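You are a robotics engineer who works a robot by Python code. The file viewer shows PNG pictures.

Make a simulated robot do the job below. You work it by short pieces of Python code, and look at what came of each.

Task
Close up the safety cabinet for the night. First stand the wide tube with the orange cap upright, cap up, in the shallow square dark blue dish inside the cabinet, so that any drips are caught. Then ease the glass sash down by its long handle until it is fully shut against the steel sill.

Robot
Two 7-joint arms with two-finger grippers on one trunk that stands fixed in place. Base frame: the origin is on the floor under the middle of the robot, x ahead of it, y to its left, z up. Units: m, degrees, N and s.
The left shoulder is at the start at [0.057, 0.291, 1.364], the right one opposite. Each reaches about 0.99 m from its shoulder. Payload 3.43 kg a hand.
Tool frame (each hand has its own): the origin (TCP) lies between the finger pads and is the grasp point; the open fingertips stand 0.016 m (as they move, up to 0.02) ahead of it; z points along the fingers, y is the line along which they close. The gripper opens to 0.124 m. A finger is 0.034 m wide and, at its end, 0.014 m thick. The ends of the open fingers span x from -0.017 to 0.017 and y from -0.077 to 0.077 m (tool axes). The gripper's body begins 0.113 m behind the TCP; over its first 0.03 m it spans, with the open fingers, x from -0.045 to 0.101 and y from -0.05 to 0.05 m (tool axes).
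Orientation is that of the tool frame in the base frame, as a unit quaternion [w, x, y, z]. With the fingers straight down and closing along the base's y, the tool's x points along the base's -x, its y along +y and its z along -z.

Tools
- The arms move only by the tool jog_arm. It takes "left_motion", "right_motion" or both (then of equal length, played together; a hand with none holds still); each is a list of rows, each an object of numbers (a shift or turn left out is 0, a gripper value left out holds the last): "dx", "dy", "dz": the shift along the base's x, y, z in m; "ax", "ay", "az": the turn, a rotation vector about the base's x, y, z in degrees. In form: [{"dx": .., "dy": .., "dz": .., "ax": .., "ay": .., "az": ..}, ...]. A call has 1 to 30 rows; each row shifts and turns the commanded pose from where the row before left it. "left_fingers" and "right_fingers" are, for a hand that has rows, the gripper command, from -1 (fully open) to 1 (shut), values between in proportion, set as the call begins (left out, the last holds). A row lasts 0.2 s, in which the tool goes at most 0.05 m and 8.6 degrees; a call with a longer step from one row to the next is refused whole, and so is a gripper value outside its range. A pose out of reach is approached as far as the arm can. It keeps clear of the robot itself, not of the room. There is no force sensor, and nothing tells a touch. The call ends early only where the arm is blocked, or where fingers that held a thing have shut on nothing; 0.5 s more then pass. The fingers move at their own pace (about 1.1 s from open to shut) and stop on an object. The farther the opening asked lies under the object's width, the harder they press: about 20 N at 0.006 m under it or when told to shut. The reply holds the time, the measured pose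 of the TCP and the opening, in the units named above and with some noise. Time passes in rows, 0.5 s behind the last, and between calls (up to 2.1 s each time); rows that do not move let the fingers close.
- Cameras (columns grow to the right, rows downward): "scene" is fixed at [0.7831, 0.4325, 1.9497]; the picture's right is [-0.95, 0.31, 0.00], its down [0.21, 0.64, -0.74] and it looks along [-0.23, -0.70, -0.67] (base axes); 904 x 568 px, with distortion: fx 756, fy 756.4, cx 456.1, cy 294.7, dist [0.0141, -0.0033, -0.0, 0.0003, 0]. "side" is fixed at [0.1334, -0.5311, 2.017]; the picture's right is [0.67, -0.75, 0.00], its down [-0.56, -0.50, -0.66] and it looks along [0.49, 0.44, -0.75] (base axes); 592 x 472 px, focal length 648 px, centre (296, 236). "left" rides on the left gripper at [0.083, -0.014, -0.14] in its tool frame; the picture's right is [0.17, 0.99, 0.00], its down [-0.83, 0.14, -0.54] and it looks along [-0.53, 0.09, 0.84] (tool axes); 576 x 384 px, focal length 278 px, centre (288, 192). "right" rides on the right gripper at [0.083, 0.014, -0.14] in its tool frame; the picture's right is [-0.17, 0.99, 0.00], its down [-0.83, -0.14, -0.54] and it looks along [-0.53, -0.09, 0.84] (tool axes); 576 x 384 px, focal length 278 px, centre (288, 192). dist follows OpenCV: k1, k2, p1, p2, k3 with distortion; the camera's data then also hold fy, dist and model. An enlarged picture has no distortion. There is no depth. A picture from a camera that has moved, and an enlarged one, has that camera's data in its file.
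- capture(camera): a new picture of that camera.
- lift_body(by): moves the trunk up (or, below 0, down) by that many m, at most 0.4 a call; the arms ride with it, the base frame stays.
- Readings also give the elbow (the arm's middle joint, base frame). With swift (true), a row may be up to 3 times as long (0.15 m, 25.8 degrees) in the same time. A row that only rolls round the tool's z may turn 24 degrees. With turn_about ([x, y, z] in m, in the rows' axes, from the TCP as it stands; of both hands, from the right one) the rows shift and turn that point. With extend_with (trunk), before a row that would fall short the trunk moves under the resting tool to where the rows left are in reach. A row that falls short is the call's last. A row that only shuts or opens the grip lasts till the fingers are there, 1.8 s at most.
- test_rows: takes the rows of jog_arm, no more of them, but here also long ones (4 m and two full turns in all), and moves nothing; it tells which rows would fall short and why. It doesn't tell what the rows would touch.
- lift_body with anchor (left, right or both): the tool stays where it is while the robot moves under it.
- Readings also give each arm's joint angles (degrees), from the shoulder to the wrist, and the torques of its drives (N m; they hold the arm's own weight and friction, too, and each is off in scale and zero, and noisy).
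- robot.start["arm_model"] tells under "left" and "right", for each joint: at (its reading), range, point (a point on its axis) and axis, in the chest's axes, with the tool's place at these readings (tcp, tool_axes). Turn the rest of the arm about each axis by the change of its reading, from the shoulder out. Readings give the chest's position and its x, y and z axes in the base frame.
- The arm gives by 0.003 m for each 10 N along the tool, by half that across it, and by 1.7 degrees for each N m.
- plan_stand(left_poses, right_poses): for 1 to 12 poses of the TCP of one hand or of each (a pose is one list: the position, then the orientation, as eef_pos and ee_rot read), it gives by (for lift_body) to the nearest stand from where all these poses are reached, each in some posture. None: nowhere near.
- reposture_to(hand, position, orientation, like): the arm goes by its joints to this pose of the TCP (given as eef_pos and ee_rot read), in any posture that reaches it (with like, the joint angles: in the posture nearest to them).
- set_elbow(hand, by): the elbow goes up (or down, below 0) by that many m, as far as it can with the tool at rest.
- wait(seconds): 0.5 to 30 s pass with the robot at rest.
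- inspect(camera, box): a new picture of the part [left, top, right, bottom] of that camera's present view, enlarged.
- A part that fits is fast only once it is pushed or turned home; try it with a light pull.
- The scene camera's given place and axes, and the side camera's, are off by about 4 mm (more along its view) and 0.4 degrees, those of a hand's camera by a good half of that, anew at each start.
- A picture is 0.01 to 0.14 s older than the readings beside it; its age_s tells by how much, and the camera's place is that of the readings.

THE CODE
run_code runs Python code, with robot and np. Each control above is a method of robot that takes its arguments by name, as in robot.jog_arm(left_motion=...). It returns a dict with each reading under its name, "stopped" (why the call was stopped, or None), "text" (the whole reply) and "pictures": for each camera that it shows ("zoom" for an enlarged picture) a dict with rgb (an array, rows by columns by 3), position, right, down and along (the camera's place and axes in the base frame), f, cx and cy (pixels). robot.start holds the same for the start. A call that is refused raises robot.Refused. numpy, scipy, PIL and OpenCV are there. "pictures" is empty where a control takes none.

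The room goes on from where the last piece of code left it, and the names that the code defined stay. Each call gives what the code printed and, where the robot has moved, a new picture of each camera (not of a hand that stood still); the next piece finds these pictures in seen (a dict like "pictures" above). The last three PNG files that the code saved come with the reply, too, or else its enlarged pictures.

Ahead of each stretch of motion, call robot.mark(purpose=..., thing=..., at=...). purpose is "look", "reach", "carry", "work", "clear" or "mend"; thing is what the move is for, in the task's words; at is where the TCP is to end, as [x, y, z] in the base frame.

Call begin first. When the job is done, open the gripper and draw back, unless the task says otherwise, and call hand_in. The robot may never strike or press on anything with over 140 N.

Request:
begin()

```text
The code runs in /workdir/runs/start0.
time: 0.0
left_eef_pos: [0.4337, -0.0045, 1.5429]
left_ee_rot: [-0.001, 0.0, 1.0, 0.0]
left_gripper_width: 0.1238
left_joint angles: [169.6, -3.1, -126.0, 57.9, 67.6, 115.2, -64.1]
left_joint torques: [17.91, 8.14, 3.33, -7.45, -0.03, -0.05, -0.01]
left_elbow: [0.2689, 0.2446, 1.6789]
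right_eef_pos: [0.4401, -0.2909, 1.3233]
right_ee_rot: [0.0, 0.0, 1.0, 0.0]
right_gripper_width: 0.1241
right_joint angles: [-2.5, 146.7, 48.0, 115.3, -70.0, 47.6, 160.0]
right_joint torques: [14.3, 5.01, 6.57, -6.21, 0.09, 0.08, -0.1]
right_elbow: [0.2099, -0.48, 1.6619]
trunk travel left (down, up): [-0.514, 0.077]
chest position: [0.0386, 0.0002, 1.371]
chest axes: [[0.9336, 0.0, -0.3582], [0.0, 1.0, 0.0], [0.3582, 0.0, 0.9336]]
at 0 s; pictures: scene, right, left, side
```

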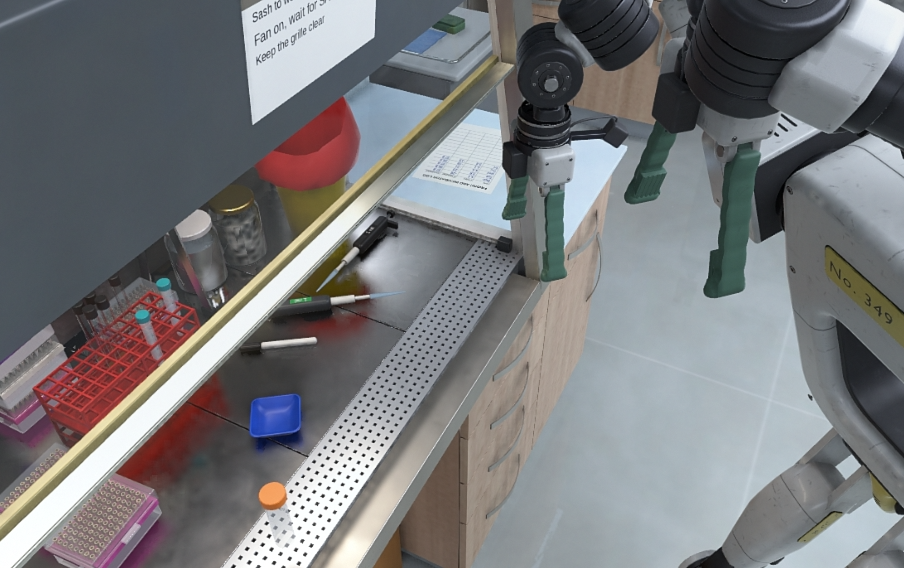

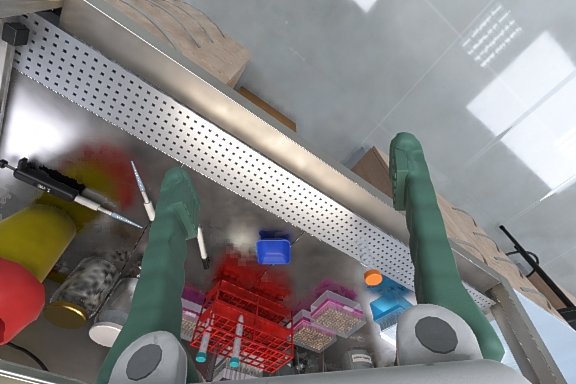

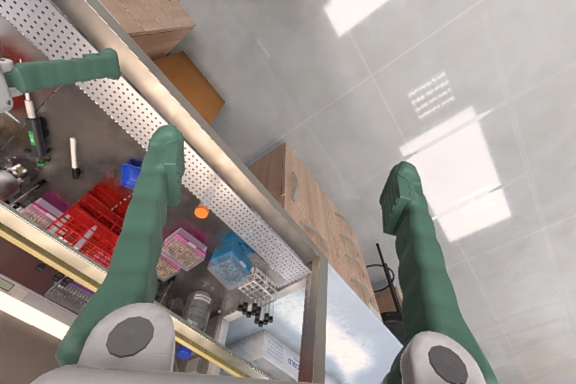

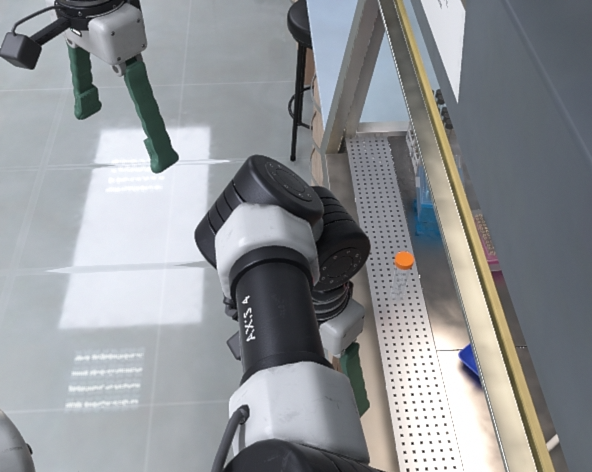

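```python
import json
from PIL import Image
S=robot.start
print(S.keys())
for k,v in S['pictures'].items():
    print(k,{a:(b if a!='rgb' else b.shape) for a,b in v.items()})
print(json.dumps(S['arm_model'],default=lambda o:np.asarray(o).tolist()))
r1=robot.inspect(camera='scene',box=[200,370,400,568])
r2=robot.inspect(camera='side',box=[350,220,510,400])
r3=robot.inspect(camera='scene',box=[400,0,640,290])
for r in (r1,r2,r3):
    print({a:(b if a!='rgb' else b.shape) for a,b in r['pictures']['zoom'].items()})
```

```text
dict_keys(['stopped', 'text', 'time', 'left_eef_pos', 'left_ee_rot', 'left_gripper_width', 'left_joint angles', 'left_joint torques', 'left_elbow', 'right_eef_pos', 'right_ee_rot', 'right_gripper_width', 'right_joint angles', 'right_joint torques', 'right_elbow', 'trunk travel left (down, up)', 'chest position', 'chest axes', 'pictures', 'arm_model'])
scene {'position': array([0.7831, 0.4325, 1.9497]), 'right': array([-0.9493,  0.3144,  0.    ]), 'down': array([ 0.2116,  0.6388, -0.7397]), 'along': array([-0.2326, -0.7022, -0.673 ]), 'f': 756.0, 'cx': 456.1, 'cy': 294.7, 'fy': 756.4, 'dist': array([ 0.0141, -0.0033, -0.    ,  0.0003,  0.    ]), 'model': 'radial', 'age_s': 0.099, 'rgb': (568, 904, 3)}
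right {'position': array([ 0.357 , -0.2761,  1.4626]), 'right': array([ 0.1656,  0.9862, -0.001 ]), 'down': array([ 0.8302, -0.1389,  0.54  ]), 'along': array([ 0.5323, -0.0903, -0.8417]), 'f': 278.2, 'cx': 288.0, 'cy': 192.0, 'age_s': 0.114, 'rgb': (384, 576, 3)}
left {'position': array([ 0.3516, -0.0193,  1.683 ]), 'right': array([-0.1639,  0.9865,  0.    ]), 'down': array([0.832 , 0.1382, 0.5374]), 'along': array([ 0.5301,  0.0881, -0.8434]), 'f': 278.2, 'cx': 288.0, 'cy': 192.0, 'age_s': 0.09, 'rgb': (384, 576, 3)}
side {'position': array([ 0.1334, -0.5311,  2.017 ]), 'right': array([ 0.6653, -0.7465,  0.    ]), 'down': array([-0.5605, -0.4995, -0.6606]), 'along': array([ 0.4932,  0.4395, -0.7507]), 'f': 648.4, 'cx': 296.0, 'cy': 236.0, 'age_s': 0.093, 'rgb': (472, 592, 3)}
{"left": {"at": [169.6, -3.11, -125.96, 57.93, 67.61, 115.16, -64.14], "range": [[-66.0, 170.0], [-23.0, 147.0], [-147.0, 147.0], [2.0, 144.0], [-84.0, 84.0], [-115.0, 115.0], [-172.0, 172.0]], "point": [[0.02, 0.216, 0.0], [0.02, 0.291, 0.0], [0.0408, 0.2847, 0.1134], [0.1077, 0.2441, 0.3731], [0.2619, 0.0602, 0.511], [0.2201, -0.0051, 0.5316], [0.2397, -0.0052, 0.4802]], "axis": [[0.0, -1.0, 0.0], [-0.9836, 0.0, 0.1806], [-0.1803, 0.0543, -0.9821], [0.8018, 0.5864, -0.1148], [0.1497, -0.3831, -0.9115], [0.8403, -0.4365, 0.3215], [-0.357, 0.0006, 0.9341]], "slides": [false, false, false, false, false, false, false], "tcp": [0.3076, -0.0053, 0.3027], "tool_axes": [[-0.9341, 0.0004, -0.357], [0.0006, 1.0, -0.0004], [0.357, -0.0006, -0.9341]]}, "right": {"at": [-2.54, 146.68, 48.05, 115.34, -69.99, 47.59, 160.03], "range": [[-66.0, 170.0], [-23.0, 147.0], [-147.0, 147.0], [2.0, 144.0], [-84.0, 84.0], [-115.0, 115.0], [-172.0, 172.0]], "point": [[0.02, -0.2161, 0.0], [0.02, -0.291, 0.0], [0.0243, -0.3544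, 0.0964], [0.0563, -0.4824, 0.3334], [0.2329, -0.2708, 0.3586], [0.3043, -0.291, 0.328], [0.324, -0.291, 0.2767]], "axis": [[0.0, -1.0, 0.0], [-0.999, 0.0, 0.0444], [0.0371, -0.5494, 0.8348], [-0.7267, 0.5586, 0.3999], [0.3272, -0.2305, 0.9164], [0.3189, 0.9398, 0.1225], [0.3583, 0.0001, -0.9336]], "slides": [false, false, false, false, false, false, false], "tcp": [0.3921, -0.291, 0.0993], "tool_axes": [[-0.9336, 0.0, -0.3583], [0.0, 1.0, 0.0001], [0.3583, 0.0001, -0.9336]]}}
{'position': array([0.7831, 0.4325, 1.9497]), 'right': array([-0.9493,  0.3144,  0.    ]), 'down': array([ 0.2116,  0.6388, -0.7397]), 'along': array([-0.2326, -0.7022, -0.673 ]), 'f': 2184.4, 'cx': 902.5, 'cy': -217.3, 'age_s': 0.099, 'rgb': (571, 904, 3)}
{'position': array([ 0.1334, -0.5311,  2.017 ]), 'right': array([ 0.6653, -0.7465,  0.    ]), 'down': array([-0.5605, -0.4995, -0.6606]), 'along': array([ 0.4932,  0.4395, -0.7507]), 'f': 1700.3, 'cx': -55.4, 'cy': 42.0, 'age_s': 0.093, 'rgb': (472, 592, 3)}
{'position': array([0.7831, 0.4325, 1.9497]), 'right': array([-0.9493,  0.3144,  0.    ]), 'down': array([ 0.2116,  0.6388, -0.7397]), 'along': array([-0.2326, -0.7022, -0.673 ]), 'f': 1491.7, 'cx': 325.9, 'cy': 579.8, 'age_s': 0.099, 'rgb': (571, 904, 3)}
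at 0 s; pictures: 002_zoom.png, 003_zoom.png, 004_zoom.png
```

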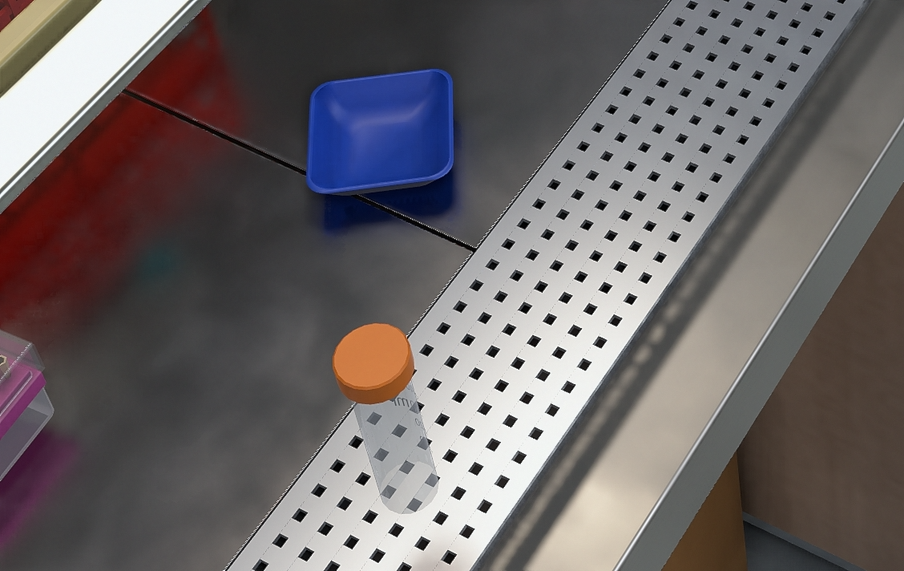

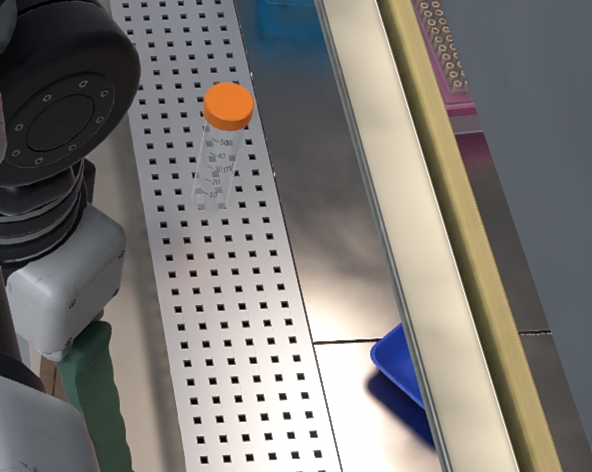

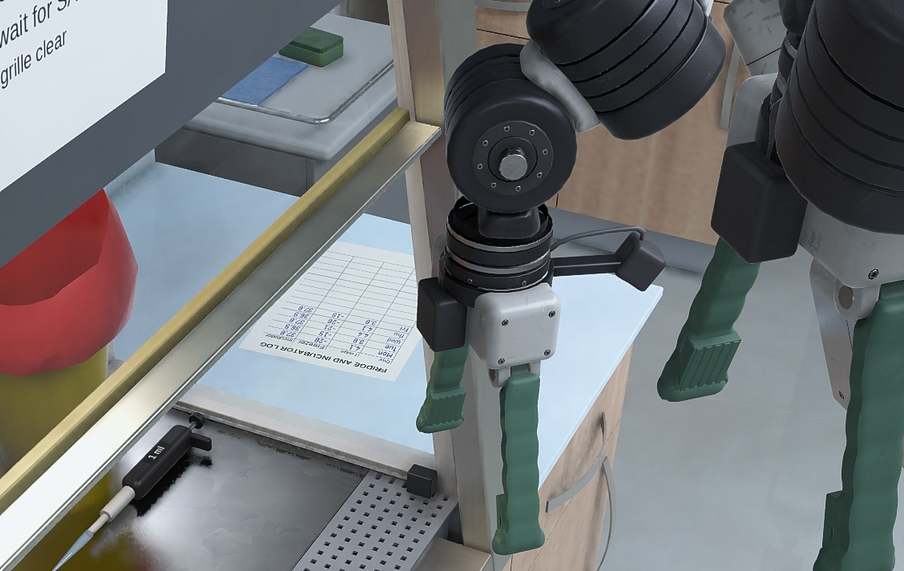

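```python
import cv2
from scipy.spatial.transform import Rotation as Rot
np.set_printoptions(precision=4,suppress=True,linewidth=150)
def ray(c,u,v):
    x=(u-c['cx'])/c['f']; y=(v-c['cy'])/c.get('fy',c['f'])
    if c.get('dist') is not None:
        K=np.array([[c['f'],0,c['cx']],[0,c['fy'],c['cy']],[0,0,1]])
        x,y=cv2.undistortPoints(np.array([[[u,v]]],float),K,np.array(c['dist'],float))[0,0]
    d=np.array(c['along'])+x*np.array(c['right'])+y*np.array(c['down'])
    return np.array(c['position']),d/np.linalg.norm(d)
def proj(c,P):
    d=np.array(P,float)-c['position']
    z=d@c['along']; x=d@c['right']/z; y=d@c['down']/z
    if c.get('dist') is not None:
        k1,k2,p1,p2,k3=c['dist']; r2=x*x+y*y; s=1+k1*r2+k2*r2*r2
        x,y=x*s+2*p1*x*y+p2*(r2+2*x*x), y*s+p1*(r2+2*y*y)+2*p2*x*y
    return np.array([c['cx']+c['f']*x,c['cy']+c.get('fy',c['f'])*y])
def tri(*obs):
    A=np.zeros((3,3));b=np.zeros(3);R=[]
    for c,u,v in obs:
        o,d=ray(c,u,v);M=np.eye(3)-np.outer(d,d);A+=M;b+=M@o;R.append((o,M))
    P=np.linalg.solve(A,b)
    return P,[round(float(np.linalg.norm(M@(P-o))),4) for o,M in R]
def onz(c,u,v,z):
    o,d=ray(c,u,v);return o+d*(z-o[2])/d[2]
def zoom(cam,box):
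    return robot.inspect(camera=cam,box=list(box))['pictures']['zoom']
Z1,Z2,Z3=[r['pictures']['zoom'] for r in (r1,r2,r3)]
P0=S['pictures']
print('cap',tri((Z1,372,356),(Z2,228.5,101)))
print('cap',tri((Z1,372,356),(Z2,228.5,101),(P0['left'],202,213),(P0['right'],373,278)))
print('seam/grille',tri((Z1,475,249),(Z2,313,343)))
Z4=zoom('right',[230,210,410,330])
Z5=zoom('left',[90,130,270,250])
Z6=zoom('side',[310,0,480,160])
```

```text
cap (array([ 0.8359, -0.1741,  1.0883]), [0.0004, 0.0004])
cap (array([ 0.836 , -0.1764,  1.0816]), [0.0023, 0.0054, 0.0028, 0.0053])
seam/grille (array([ 0.7808, -0.3037,  0.9741]), [0.0005, 0.0005])
at 0 s; pictures: 005_zoom.png, 006_zoom.png, 007_zoom.png
```

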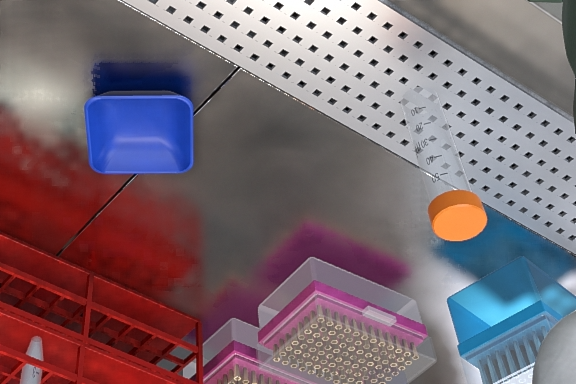

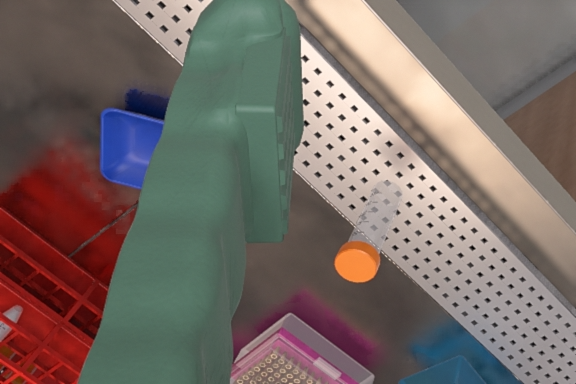

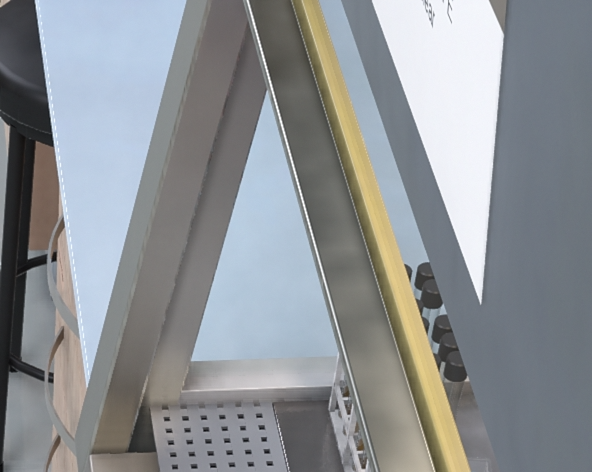

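```python
print('cap',tri((Z1,372,356),(Z2,228.5,101),(Z4,458.5,221),(Z5,357,265)))
print('seam',tri((Z1,475,249),(Z2,313,343),(Z4,238,68)))
zs=0.974
a=onz(Z1,670,0,zs);b=onz(Z1,226,568,zs);print(a,b,np.degrees(np.arctan2(*(b-a)[1::-1])))
a=onz(Z2,233,0,zs);b=onz(Z2,342,470,zs);print(a,b,np.degrees(np.arctan2(*(a-b)[1::-1])))
a=onz(P0['scene'],477,240,zs);b=onz(P0['side'],388,138,zs);print(a,b,np.degrees(np.arctan2(*(b-a)[1::-1])))
print('tube base',onz(Z1,409,489,zs),onz(Z4,420,100,zs))
Z7=zoom('scene',[440,20,560,130])
Z8=zoom('scene',[440,190,580,310])
Z9=zoom('scene',[0,400,200,568])
```

```text
cap (array([ 0.8358, -0.1766,  1.0826]), [0.0016, 0.005, 0.0044, 0.003])
seam (array([ 0.7806, -0.3061,  0.9722]), [0.0007, 0.003, 0.0034])
[ 0.6387 -0.4459  0.974 ] [ 0.9259 -0.1597  0.974 ] 44.88678116441848
[ 1.0138 -0.0692  0.974 ] [ 0.7108 -0.3727  0.974 ] 45.04011123510544
[ 0.3513 -0.7325  0.974 ] [1.2108 0.1244 0.974 ] 44.916375360903324
tube base [ 0.8369 -0.1736  0.974 ] [ 0.8302 -0.1813  0.974 ]
at 0 s; pictures: 008_zoom.png, 009_zoom.png, 010_zoom.png
```

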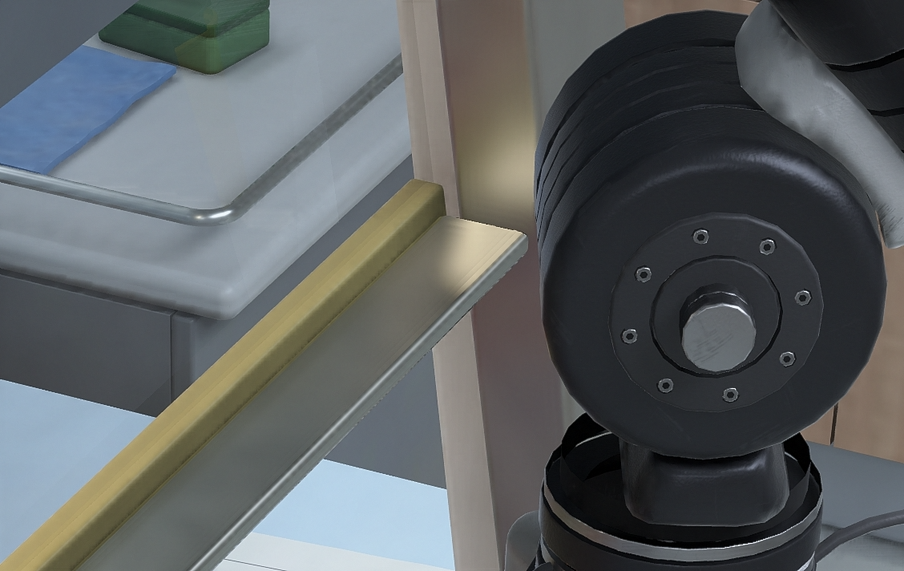

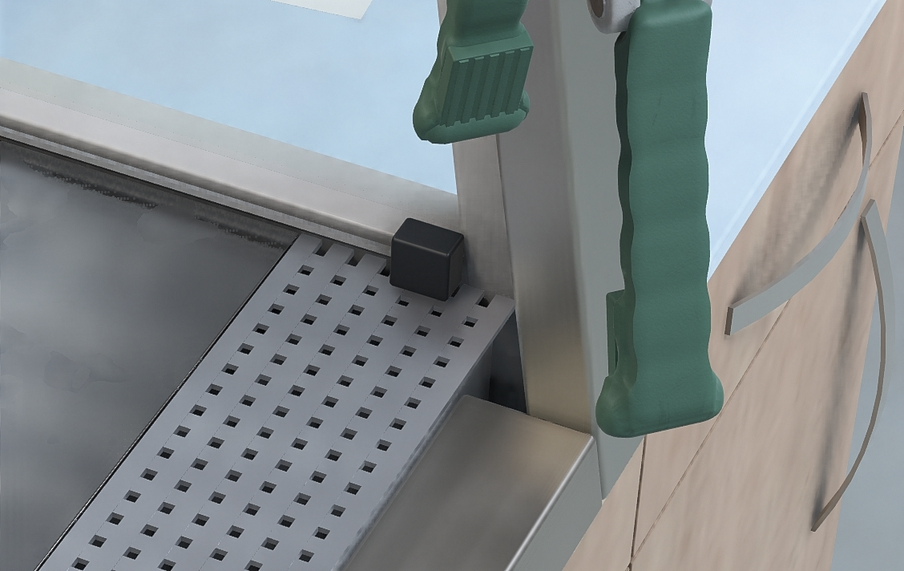

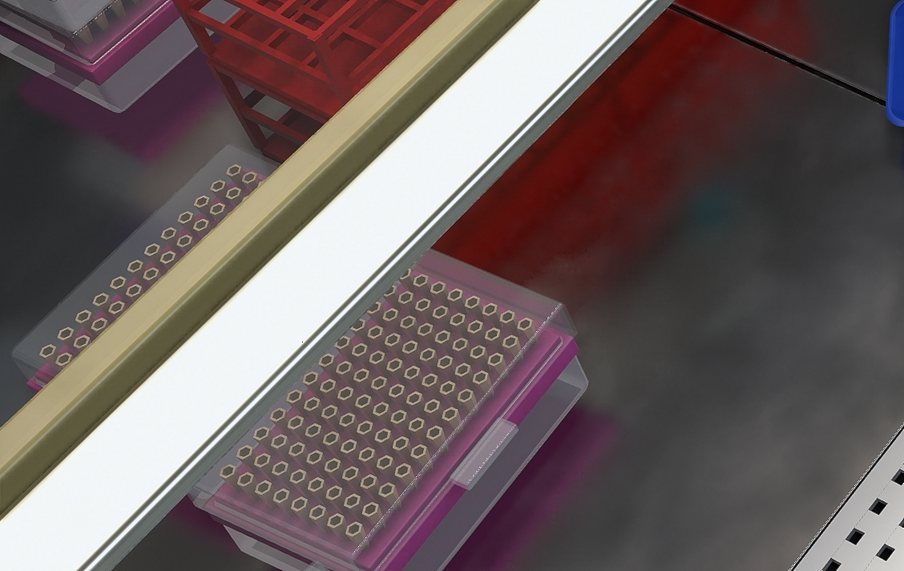

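```python
U=np.array([1,1,0])/2**.5; N=np.array([1,-1,0])/2**.5; Zv=np.array([0,0,1.])
def cab(P): P=np.array(P);return np.array([P@U,P@N,P[2]])
def base(u,n,z): return u*U+n*N+z*Zv
def line2(c,px):
    out=[]
    for u,v in px:
        o,d=ray(c,u,v); out.append(np.degrees(np.arctan2(d@N,-d[2])))
    return cab(o)[1:],out
def inter(*L):
    A=np.zeros((2,2));b=np.zeros(2);R=[]
    for o,a in L:
        a=np.radians(np.mean(a));d=np.array([np.sin(a),-np.cos(a)]);M=np.eye(2)-np.outer(d,d);A+=M;b+=M@o;R.append((o,M))
    P=np.linalg.solve(A,b);return P,[round(float(np.linalg.norm(M@(P-o))),4) for o,M in R]
print('scene: yellow back',line2(Z7,[(412,180),(0,553)]),line2(Z9,[(0,428),(455,0)]))
print('scene: yellow/steel',line2(Z7,[(445,216),(75,570)]),line2(Z9,[(0,520),(537,0)]))
print('scene: steel top front',line2(Z7,[(524,235),(190,570)]),line2(Z9,[(77,570),(655,0)]))
print('scene: steel bottom front',line2(Z7,[(527,252),(212,570)]),line2(Z9,[(113,570),(678,0)]))
print('side: steel front',line2(Z2,[(314,0),(437,470)]),line2(Z6,[(243,0),(368,470)]))
print('side: yellow/steel',line2(Z2,[(376,0),(519,470)]),line2(Z6,[(289,0),(432,470)]))
print('side: yellow back',line2(Z2,[(412,0),(562,470)]),line2(Z6,[(318,0),(469,470)]))
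Z10=zoom('left',[0,170,120,290])
Z11=zoom('left',[160,280,330,384])
Z12=zoom('right',[0,300,126,384])
```

```text
scene: yellow back (array([0.2479, 1.9497]), [np.float64(41.27108552431389), np.float64(41.48580712111475)]) (array([0.2479, 1.9497]), [np.float64(41.366128466375415), np.float64(41.39027024073274)])
scene: yellow/steel (array([0.2479, 1.9497]), [np.float64(40.07345518604074), np.float64(40.129872084648525)]) (array([0.2479, 1.9497]), [np.float64(40.15557145960234), np.float64(40.18523199304554)])
scene: steel top front (array([0.2479, 1.9497]), [np.float64(38.358782897076146), np.float64(38.37876947682187)]) (array([0.2479, 1.9497]), [np.float64(38.52472090235992), np.float64(38.372942804246755)])
scene: steel bottom front (array([0.2479, 1.9497]), [np.float64(38.00548150826312), np.float64(38.03372290195361)]) (array([0.2479, 1.9497]), [np.float64(38.055253815341004), np.float64(38.00868187732412)])
side: steel front (array([0.4699, 2.017 ]), [np.float64(19.2127439416473), np.float64(19.02636302567858)]) (array([0.4699, 2.017 ]), [np.float64(19.27140410034845), np.float64(19.1108662371331)])
side: yellow/steel (array([0.4699, 2.017 ]), [np.float64(21.70524376349849), np.float64(21.67016636202429)]) (array([0.4699, 2.017 ]), [np.float64(21.63744145951875), np.float64(21.611266843595264)])
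side: yellow back (array([0.4699, 2.017 ]), [np.float64(23.114525634550553), np.float64(23.01953854032895)]) (array([0.4699, 2.017 ]), [np.float64(23.09076413148701), np.float64(23.019006308345183)])
at 0 s; pictures: 011_zoom.png, 012_zoom.png, 013_zoom.png
```

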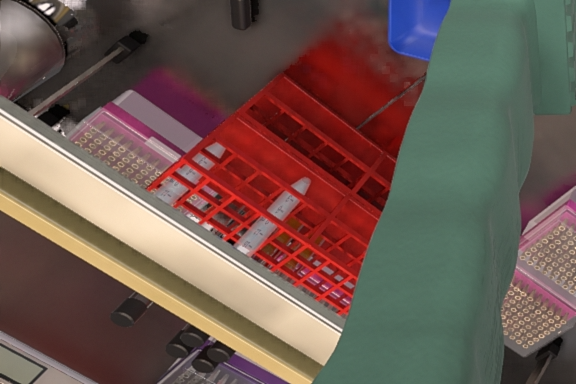

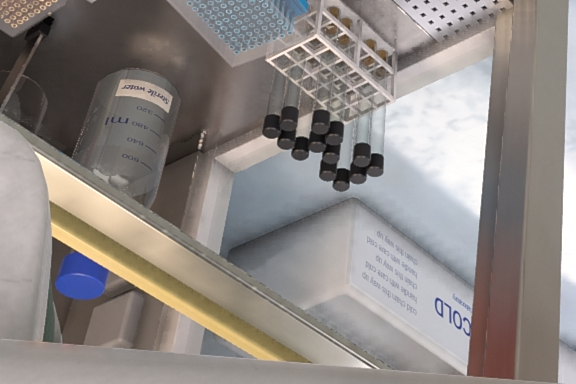

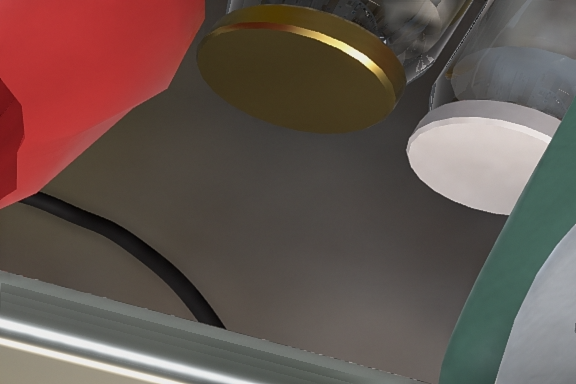

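```python
L_bot=line2(Z10,[(0,95),(345,318)]);L_top=line2(Z10,[(0,111),(340,334)]);L_ys=line2(Z10,[(0,167),(322,366)]);L_yf=line2(Z10,[(0,189),(310,382)]);L_yb=line2(Z10,[(0,210),(282,384)])
R_bot=line2(Z12,[(0,271),(430,383)]);R_top=line2(Z12,[(0,346),(150,384)])
for l in (L_bot,L_top,L_ys,L_yf,L_yb,R_bot,R_top):print(l)
sc=np.array([0.2479,1.9497]);sd=np.array([0.4699,2.017])
print('bottom front',inter((sc,[38.02]),(sd,[19.15]),L_bot,R_bot))
print('top front',inter((sc,[38.42]),(sd,[19.6]),L_top,R_top))
print('ys',inter((sc,[40.13]),(sd,[21.66]),L_ys))
print('yb',inter((sc,[41.38]),(sd,[23.06]),L_yb))
# sill
print('stop block', [cab(onz(Z8,u,v,zs)) for u,v in [(390,283),(447,301),(464,281)]])
print('grille corner',[cab(onz(Z8,u,v,zs)) for u,v in [(303,233),(513,300)]])
print('sill',[cab(onz(Z8,u,v,zs)) for u,v in [(465,395),(592,435)]])
print('sill scene',line2(Z8,[(465,395),(592,435),(490,570),(603,500)]))
print('sill right',line2(P0['right'],[(100,5),(330,158)]))
print('sill left',line2(Z5,[(365,0),(576,260),(395,0),(576,215)]))
# dish
for a,b in [((312,84),(89,172)),((452,70),(85,96)),((452,177),(193,97)),((308,193),(192,171))]:
    P,e=tri((Z1,*a),(Z4,*b));print(P,cab(P),e)
print('handle end',cab(onz(Z7,526,236,1.39)))
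Z13=zoom('scene',[235,380,320,455])
Z14=zoom('side',[440,330,500,390])
Z15=zoom('scene',[235,470,320,555])
```

```text
(array([0.2623, 1.683 ]), [np.float64(54.652520932064945), np.float64(54.58159121629524)])
(array([0.2623, 1.683 ]), [np.float64(55.17114179166274), np.float64(55.32604144138636)])
(array([0.2623, 1.683 ]), [np.float64(56.97600151410557), np.float64(56.982355471208486)])
(array([0.2623, 1.683 ]), [np.float64(57.680153329611805), np.float64(57.860397720046734)])
(array([0.2623, 1.683 ]), [np.float64(58.34944543229148), np.float64(58.55581902014533)])
(array([0.4477, 1.4626]), [np.float64(70.44901256079615), np.float64(70.4095240672294)])
(array([0.4477, 1.4626]), [np.float64(72.03798578216501), np.float64(72.0547757920236)])
bottom front (array([0.6939, 1.3761]), [0.0019, 0.0014, 0.0003, 0.001])
top front (array([0.6967, 1.3821]), [0.0011, 0.0006, 0.0004, 0.0002])
ys (array([0.7215, 1.3855]), [0.0015, 0.0008, 0.0008])
yb (array([0.7364, 1.3929]), [0.0015, 0.0008, 0.0008])
stop block [array([-0.2593,  0.7162,  0.974 ]), array([-0.2591,  0.6893,  0.974 ]), array([-0.2749,  0.6882,  0.974 ])]
grille corner [array([-0.274 ,  0.7647,  0.974 ]), array([-0.2724,  0.6643,  0.974 ])]
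sill [array([-0.2058,  0.6577,  0.974 ]), array([-0.2061,  0.601 ,  0.974 ])]
sill scene (array([0.2479, 1.9497]), [np.float64(22.782461513398808), np.float64(19.89487852550986), np.float64(20.18556149985049), np.float64(18.90897405693884)])
sill right (array([0.4477, 1.4626]), [np.float64(17.158634873438373), np.float64(16.498790054823935)])
sill left (array([0.2623, 1.683 ]), [np.float64(24.975736059623603), np.float64(26.337470924017282), np.float64(23.621349602893613), np.float64(24.187474024877655)])
[ 0.8489 -0.4338  0.9888] [0.2935 0.907  0.9888] [0.0004, 0.0004]
[ 0.7719 -0.4187  0.9898] [0.2498 0.8419 0.9898] [0.0, 0.0]
[ 0.7848 -0.343   0.9903] [0.3124 0.7975 0.9903] [0.0002, 0.0002]
[ 0.8603 -0.3566  0.9894] [0.3561 0.8605 0.9894] [0.0006, 0.0006]
handle end [-0.2336  0.69    1.39  ]
at 0 s; pictures: 014_zoom.png, 015_zoom.png, 016_zoom.png
```

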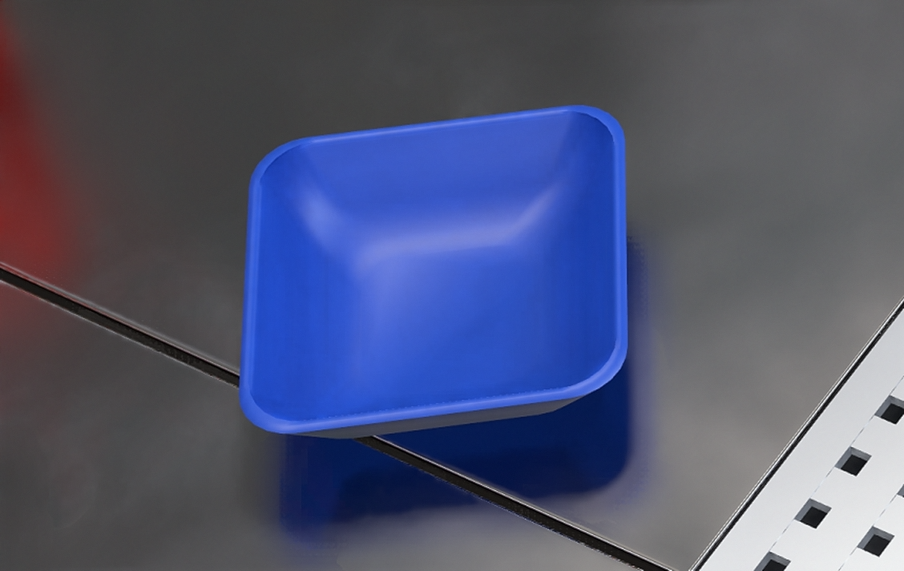

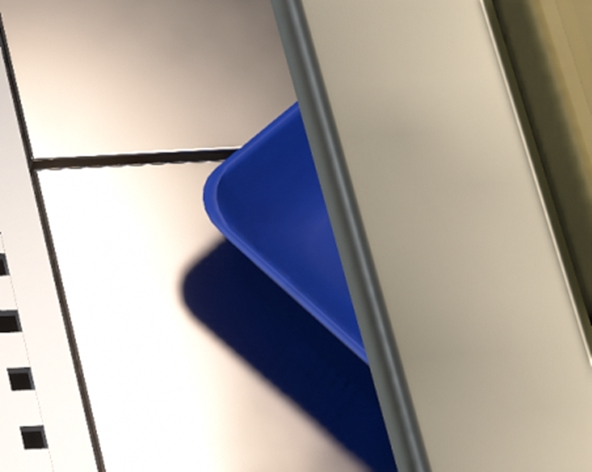

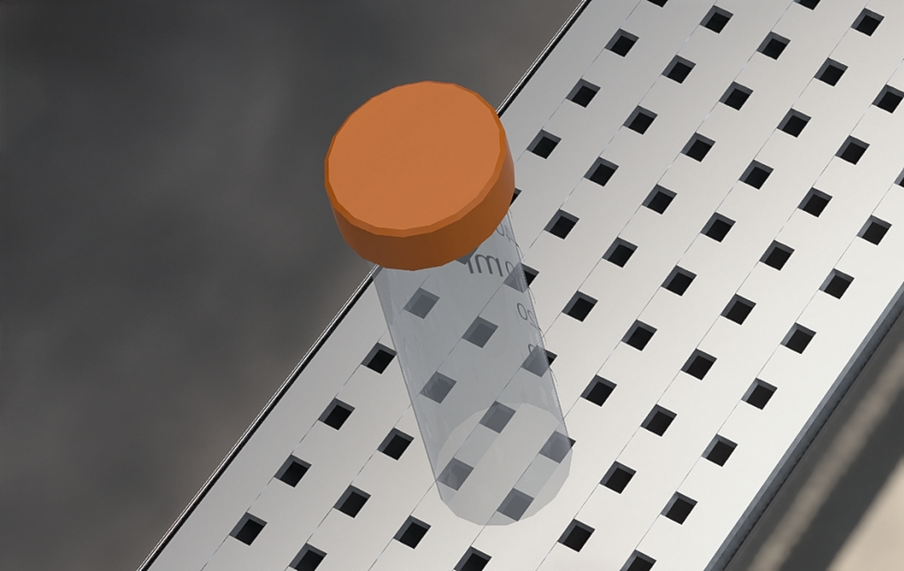

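```python
Z16=zoom('scene',[470,0,570,290])
Z17=zoom('right',[0,0,135,90])
Z18=zoom('left',[250,220,400,320])
```

```text
at 0 s; pictures: 017_zoom.png, 018_zoom.png, 019_zoom.png
```

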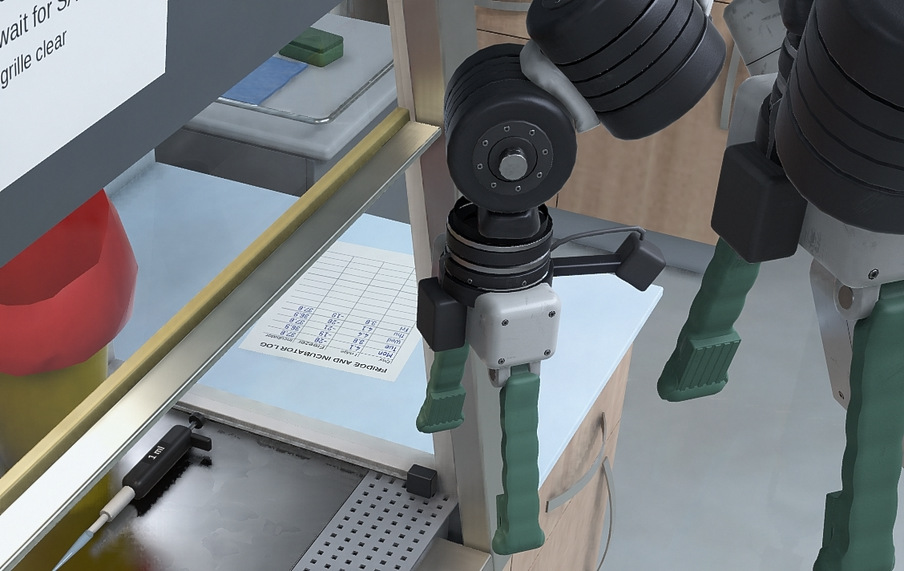

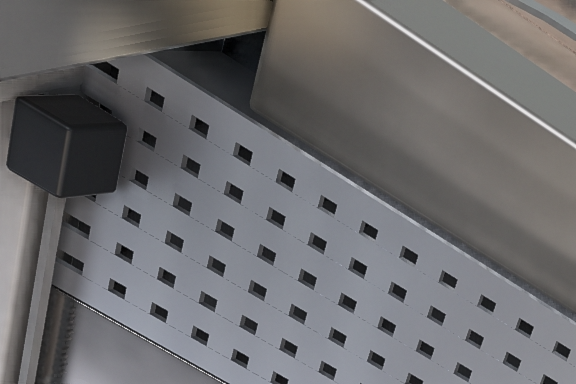

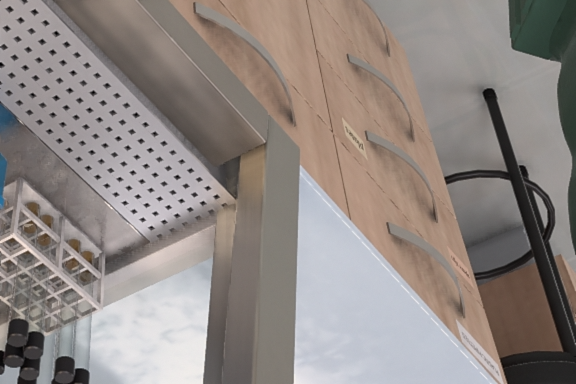

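```python
Z19=zoom('side',[315,110,415,190])
Z20=zoom('scene',[200,0,480,176])
Z21=zoom('scene',[330,260,570,420])
```

```text
at 0 s; pictures: 020_zoom.png, 021_zoom.png, 022_zoom.png
```

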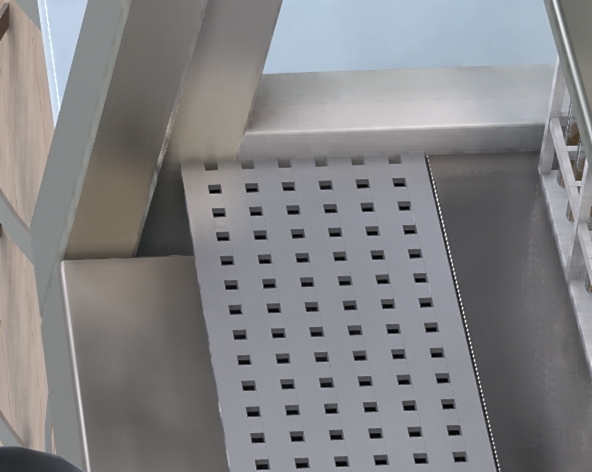

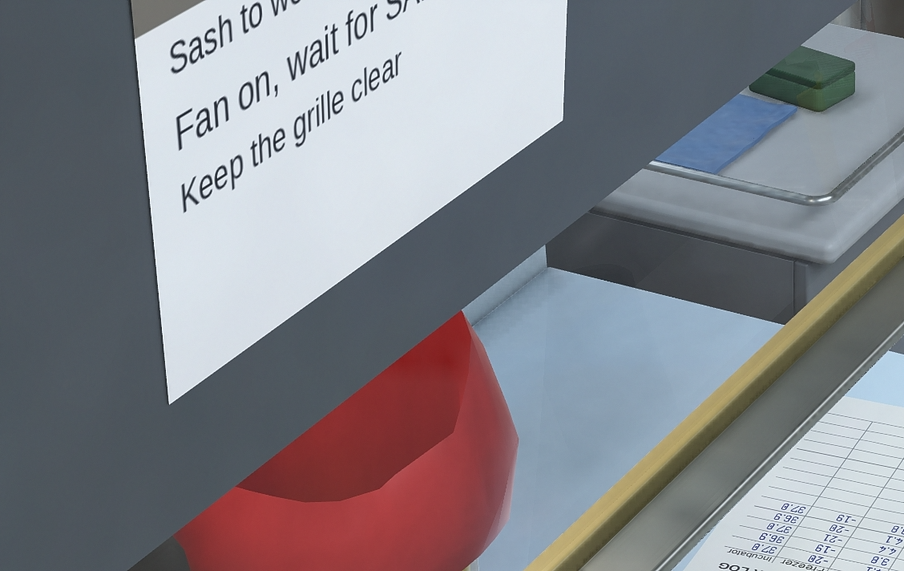

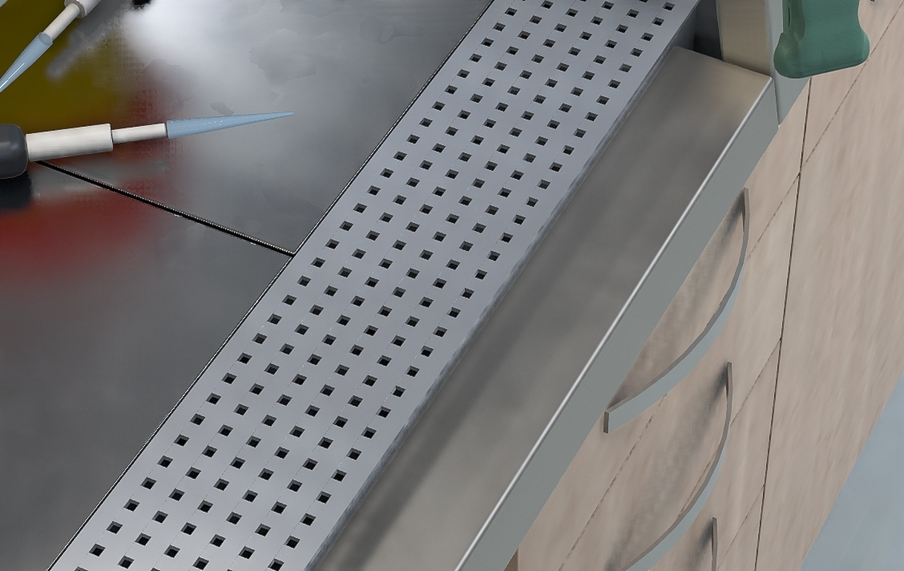

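```python
def T(name,*obs):
    P,e=tri(*obs);print(name,P,cab(P),e);return P
T('sill R front',(Z8,592,435),(Z17,355,-3))
T('sill R back',(Z8,465,395),(Z17,250,108))
T('grille R front',(Z8,513,300),(Z17,145,54))
T('sill L front',(Z19,63,262),(Z18,267,142))
T('grille L back',(Z19,426,154),(Z18,149,243))
T('grille L front',(Z19,181,160),(Z18,235,201))
T('block top',(Z8,449,249),(Z17,68,128))
T('block top',(Z8,392,236),(Z17,60,196))
def onu(c,px,py,u):
    o,d=ray(c,px,py);return cab(o+d*(u-o@U)/(d@U))
print('post L inner front edge (side)',[onu(Z19,*p,0.905) for p in [(63,262),(130,0)]],[onu(Z6,*p,0.905) for p in [(91,453),(212,0)]])
print('post L inner back edge (side)',[onu(Z19,*p,0.905) for p in [(134,257),(207,0)]],[onu(Z6,*p,0.905) for p in [(126,452),(247,25)]])
print('post L (left)',[onu(Z18,*p,0.905) for p in [(267,142),(253,384),(241,155),(222,384)]],[onu(Z11,*p,0.905) for p in [(515,378),(468,375)]])
print('post R (scene)',[onu(Z8,*p,-0.235) for p in [(592,435),(527,412),(497,135)]],[onu(Z7,*p,-0.235) for p in [(523,0),(437,0),(490,570)]])
print('hood bottom edge',inter(line2(Z20,[(130,570),(852,0)]),line2(Z6,[(340,0),(495,470)])))
```

```text
sill R front [ 0.292  -0.5508  0.9956] [-0.183   0.5959  0.9956] [0.0026, 0.0026]
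sill R back [ 0.3119 -0.6312  0.9564] [-0.2258  0.6669  0.9564] [0.0016, 0.0016]
grille R front [ 0.2993 -0.614   1.017 ] [-0.2225  0.6458  1.017 ] [0.0001, 0.0001]
sill L front [1.0877 0.2227 0.9393] [0.9266 0.6117 0.9393] [0.0035, 0.0035]
grille L back [1.2077 0.1266 0.9761] [0.9435 0.7645 0.9761] [0.0037, 0.0037]
grille L front [1.132  0.1977 0.9794] [0.9403 0.6606 0.9794] [0.0047, 0.0047]
block top [ 0.3139 -0.6489  1.0208] [-0.2369  0.6808  1.0208] [0.0003, 0.0003]
block top [ 0.3309 -0.6697  1.0159] [-0.2396  0.7075  1.0159] [0.0007, 0.0007]
post L inner front edge (side) [array([0.905 , 0.6101, 0.9629]), array([0.905 , 0.6316, 1.096 ])] [array([0.905 , 0.61  , 0.9656]), array([0.905 , 0.6777, 1.3634])]
post L inner back edge (side) [array([0.905 , 0.6395, 0.9641]), array([0.905 , 0.6616, 1.0947])] [array([0.905 , 0.639 , 0.9652]), array([0.905 , 0.7031, 1.3445])]
post L (left) [array([0.905 , 0.6006, 0.9578]), array([0.905 , 0.6395, 1.1905]), array([0.905 , 0.6298, 0.9581]), array([0.905 , 0.6675, 1.1801])] [array([0.905 , 0.6671, 1.3496]), array([0.905 , 0.709 , 1.3371])]
post R (scene) [array([-0.235 ,  0.6106,  0.9475]), array([-0.235 ,  0.6404,  0.9488]), array([-0.235 ,  0.6626,  1.087 ])] [array([-0.235 ,  0.6958,  1.4644]), array([-0.235 ,  0.7243,  1.4591]), array([-0.235 ,  0.697 ,  1.2682])]
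hood bottom edge (array([0.6624, 1.5863]), [0.0, 0.0])
at 0 s; pictures: none, as the robot has not moved
```

```python
AM=S['arm_model']
def fk(side,q,cp=None,ca=None):
    m=AM[side]; cp=np.array(S['chest position'] if cp is None else cp); C=np.array(S['chest axes'] if ca is None else ca).T
    R=np.eye(3);t=np.zeros(3);pts=[];axs=[]
    for i in range(7):
        p=np.array(m['point'][i]);a=np.array(m['axis'][i]);a=a/np.linalg.norm(a)
        pts.append(R@p+t);axs.append(R@a)
        Ri=Rot.from_rotvec(a*np.radians(q[i]-m['at'][i])).as_matrix()
        t=R@(p-Ri@p)+t;R=R@Ri
    tcp=R@np.array(m['tcp'])+t; Rt=R@np.array(m['tool_axes']).T
    return cp+C@tcp, C@Rt, np.array([cp+C@p for p in pts]), np.array([C@a for a in axs])
p,R,pts,axs=fk('right',S['right_joint angles']);print(p,R,pts,axs,sep='\n')
def toolR(yaw,pitch):
    # pitch below horizontal, camera underneath
    return Rot.from_euler('z',yaw,degrees=True)*Rot.from_euler('y',-(90-pitch),degrees=True)*Rot.from_quat([0,1,0,0])
def q2R(q): return Rot.from_quat([q[1],q[2],q[3],q[0]])
def R2q(R): x,y,z,w=R.as_quat();return [w,x,y,z]
def ikstep(side,q,P,Rg,cp=None,ca=None):
    q=np.array(q,float);rg=np.array(AM[side]['range'])
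    for it in range(60):
        p,R,pts,axs=fk(side,q,cp,ca)
        e=np.r_[P-p,0.3*(Rg*Rot.from_matrix(R).inv()).as_rotvec()]
        if np.linalg.norm(e)<1e-4:break
        J=np.vstack([np.cross(axs,p-pts).T,0.3*axs.T])
        dq=J.T@np.linalg.solve(J@J.T+1e-4*np.eye(6),e)
        q=np.clip(q+np.degrees(dq),rg[:,0]+2,rg[:,1]-2)
    return q,np.linalg.norm(e)
def rows_from(poses):
    rows=[]
    for (p0,R0),(p1,R1) in zip(poses[:-1],poses[1:]):
        d=p1-p0;a=(R1*R0.inv()).as_rotvec(degrees=True)
        rows.append(dict(dx=float(d[0]),dy=float(d[1]),dz=float(d[2]),ax=float(a[0]),ay=float(a[1]),az=float(a[2])))
    return rows
def seg(p0,R0,p1,R1,n,ease=False):
    rv=(R1*R0.inv()).as_rotvec();s=np.linspace(0,1,n+1)
    if ease: s=0.5*s+0.5*(0.5-0.5*np.cos(np.pi*s))
    return [(np.array(p0)+(np.array(p1)-p0)*t,Rot.from_rotvec(rv*t)*R0) for t in s]
p0=np.array(S['right_eef_pos']);R0=q2R(S['right_ee_rot'])
tube=np.array([0.835,-0.176,1.04]);dish=np.array([0.8165,-0.388,1.04])
for yaw,pitch in [(0,35),(-15,35),(-25,35),(-15,45)]:
    Rg=toolR(yaw,pitch);zt=Rg.apply([0,0,1])
    pre=tube-0.10*zt
    q=np.array(S['right_joint angles']);print('---',yaw,pitch)
    cur=(p0,R0);allp=[cur]
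    for nm,P,Rr in [('pre',pre,Rg),('tube',tube,Rg),('dish',dish,Rg),('out',base(0.2,0.62,1.2),Rg),('top',base(0.25,0.70,1.41),Rg),('bot',base(0.25,0.63,0.99),Rg)]:
        for pp,rr in seg(*cur,P,Rr,12): q,e=ikstep('right',q,pp,rr)
        cur=(P,Rr);allp.append(cur);pts=fk('right',q)[2]
        print(nm,q.round(0),round(e,4),'elbow',cab(pts[3]).round(2),'j5',cab(pts[4]).round(2),'j6',cab(pts[5]).round(2))
    print(robot.test_rows(right_motion=rows_from(allp))['text'])
```

```text
[ 0.4404 -0.291   1.3235]
[[-1.      0.0006  0.0005]
 [ 0.0006  1.     -0.0002]
 [-0.0005 -0.0002 -1.    ]]
[[ 0.0573 -0.2159  1.3638]
 [ 0.0573 -0.2908  1.3638]
 [ 0.0958 -0.3542  1.4523]
 [ 0.2104 -0.4821  1.6622]
 [ 0.3845 -0.2707  1.6226]
 [ 0.4403 -0.291   1.5685]
 [ 0.4403 -0.291   1.5135]]
[[ 0.     -1.      0.    ]
 [-0.9171  0.      0.3987]
 [ 0.3332 -0.5491  0.7664]
 [-0.535   0.5593  0.6332]
 [ 0.6331 -0.2309  0.7388]
 [ 0.3427  0.9395  0.    ]
 [ 0.0005 -0.0002 -1.    ]]
--- 0 35
pre [-64. 145.  75.  98. -50. -49. 147.] 0.0875 elbow [-0.07  0.62  1.38] j5 [0.2  0.57 1.33] j6 [0.23 0.56 1.26]
tube [-64. 145.  67.  81. -33. -42. 136.] 0.1909 elbow [-0.07  0.62  1.38] j5 [0.19 0.66 1.3 ] j6 [0.24 0.66 1.23]
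dish [-63. 137.  53.  83. -14. -27. 123.] 0.0 elbow [-0.12  0.63  1.38] j5 [0.11 0.7  1.24] j6 [0.16 0.71 1.18]
out [-37. 132.  61. 138. -68. -44. 170.] 0.0263 elbow [-0.18  0.61  1.5 ] j5 [0.04 0.47 1.42] j6 [0.06 0.48 1.34]
top [-27. 132.  79. 110. -73. -15. 151.] 0.0 elbow [-0.2   0.58  1.55] j5 [0.06 0.53 1.61] j6 [0.11 0.56 1.55]
bot [-64. 139.  45. 119. -14. -63. 134.] 0.0001 elbow [-0.11  0.63  1.37] j5 [0.07 0.52 1.19] j6 [0.11 0.49 1.13]
right hand would fall short: row 1, 2, 3 (row 1: joint 1, 2, 5 at its end (1 is at the shoulder); short by 0.101 m and 13.0 degrees; another posture of the arm reaches the last pose; with extend_with the robot looks for a place from which the rows are in reach)
--- -15 35
pre [-64. 145.  86.  92. -82. -56. 170.] 0.2426 elbow [-0.07  0.62  1.39] j5 [0.21 0.59 1.39] j6 [0.22 0.6  1.31]
tube [-64. 145.  74.  79. -57. -52. 161.] 0.2896 elbow [-0.07  0.62  1.38] j5 [0.2  0.66 1.33] j6 [0.23 0.67 1.26]
dish [-64. 144.  57.  81. -31. -39. 142.] 0.0 elbow [-0.08  0.62  1.38] j5 [0.16 0.67 1.25] j6 [0.2  0.68 1.18]
out [-35. 145.  57. 137. -82. -40. 170.] 0.189 elbow [-0.1   0.59  1.53] j5 [0.09 0.43 1.41] j6 [0.08 0.46 1.34]
top [-23. 143.  72. 108. -82. -17. 170.] 0.009 elbow [-0.14  0.56  1.59] j5 [0.12 0.49 1.61] j6 [0.15 0.53 1.55]
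bot [-64. 145.  51. 116.  82. -93.  40.] 0.1806 elbow [-0.07  0.62  1.37] j5 [0.12 0.51 1.21] j6 [0.17 0.49 1.27]
right hand would fall short: row 1, 2, 3, 4, 5, 6 (row 1: joint 2, 5, 7 at its end (1 is at the shoulder); short by 0.263 m and 37.0 degrees; another posture of the arm reaches the last pose; with extend_with the robot looks for a place from which the rows are in reach)
--- -25 35
pre [ -64.  145.   71.   95.   82. -113.   36.] 0.361 elbow [-0.07  0.62  1.38] j5 [0.2  0.59 1.31] j6 [0.23 0.58 1.38]
tube [ -64.  145.   44.  115.   82. -113.   37.] 0.5913 elbow [-0.08  0.62  1.37] j5 [0.1  0.52 1.18] j6 [0.16 0.5  1.24]
dish [ -64.  139.   71.  100.   82. -113.    1.] 0.5289 elbow [-0.11  0.63  1.38] j5 [0.16 0.6  1.3 ] j6 [0.19 0.59 1.38]
out [ -64.  139.   66.  133.   68. -113.   50.] 0.0641 elbow [-0.11  0.63  1.38] j5 [0.08 0.46 1.29] j6 [0.13 0.43 1.35]
top [ -64.  145.  115.  113.   54. -113.   16.] 0.212 elbow [-0.07  0.62  1.41] j5 [0.15 0.49 1.53] j6 [0.15 0.47 1.6 ]
bot [ -64.  145.   45.  114.   82. -105.   58.] 0.2047 elbow [-0.08  0.62  1.37] j5 [0.11 0.52 1.19] j6 [0.17 0.5  1.24]
right hand would fall short: row 1, 2, 3, 4, 5, 6 (row 1: joint 2, 5, 7 at its end (1 is at the shoulder); short by 0.309 m and 44.0 degrees; another posture of the arm reaches the last pose; with extend_with the robot looks for a place from which the rows are in reach)
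--- -15 45
pre [-64. 145.  87.  86. -82. -42. 170.] 0.2382 elbow [-0.07  0.62  1.39] j5 [0.21 0.62 1.39] j6 [0.22 0.62 1.31]
tube [-64. 145.  77.  74. -62. -40. 159.] 0.2899 elbow [-0.07  0.62  1.39] j5 [0.2  0.69 1.35] j6 [0.22 0.7  1.27]
dish [-64. 145.  64.  75. -42. -27. 142.] 0.0005 elbow [-0.07  0.62  1.38] j5 [0.18 0.69 1.28] j6 [0.22 0.7  1.21]
out [-37. 144.  66. 131. -82. -27. 170.] 0.1455 elbow [-0.11  0.59  1.53] j5 [0.11 0.44 1.45] j6 [0.11 0.47 1.37]
top [-22. 145.  71.  99. -82.  -5. 165.] 0.0058 elbow [-0.14  0.55  1.6 ] j5 [0.13 0.51 1.64] j6 [0.16 0.55 1.58]
bot [-64. 145.  72. 112. -80. -55. 170.] 0.1382 elbow [-0.07  0.62  1.38] j5 [0.17 0.51 1.31] j6 [0.17 0.51 1.23]
right hand would fall short: row 1, 2, 3, 4, 5, 6 (row 1: joint 2, 5 at its end (1 is at the shoulder); short by 0.253 m and 29.0 degrees; another posture of the arm reaches the last pose; with extend_with the robot looks for a place from which the rows are in reach)
at 0 s; pictures: scene, side
```

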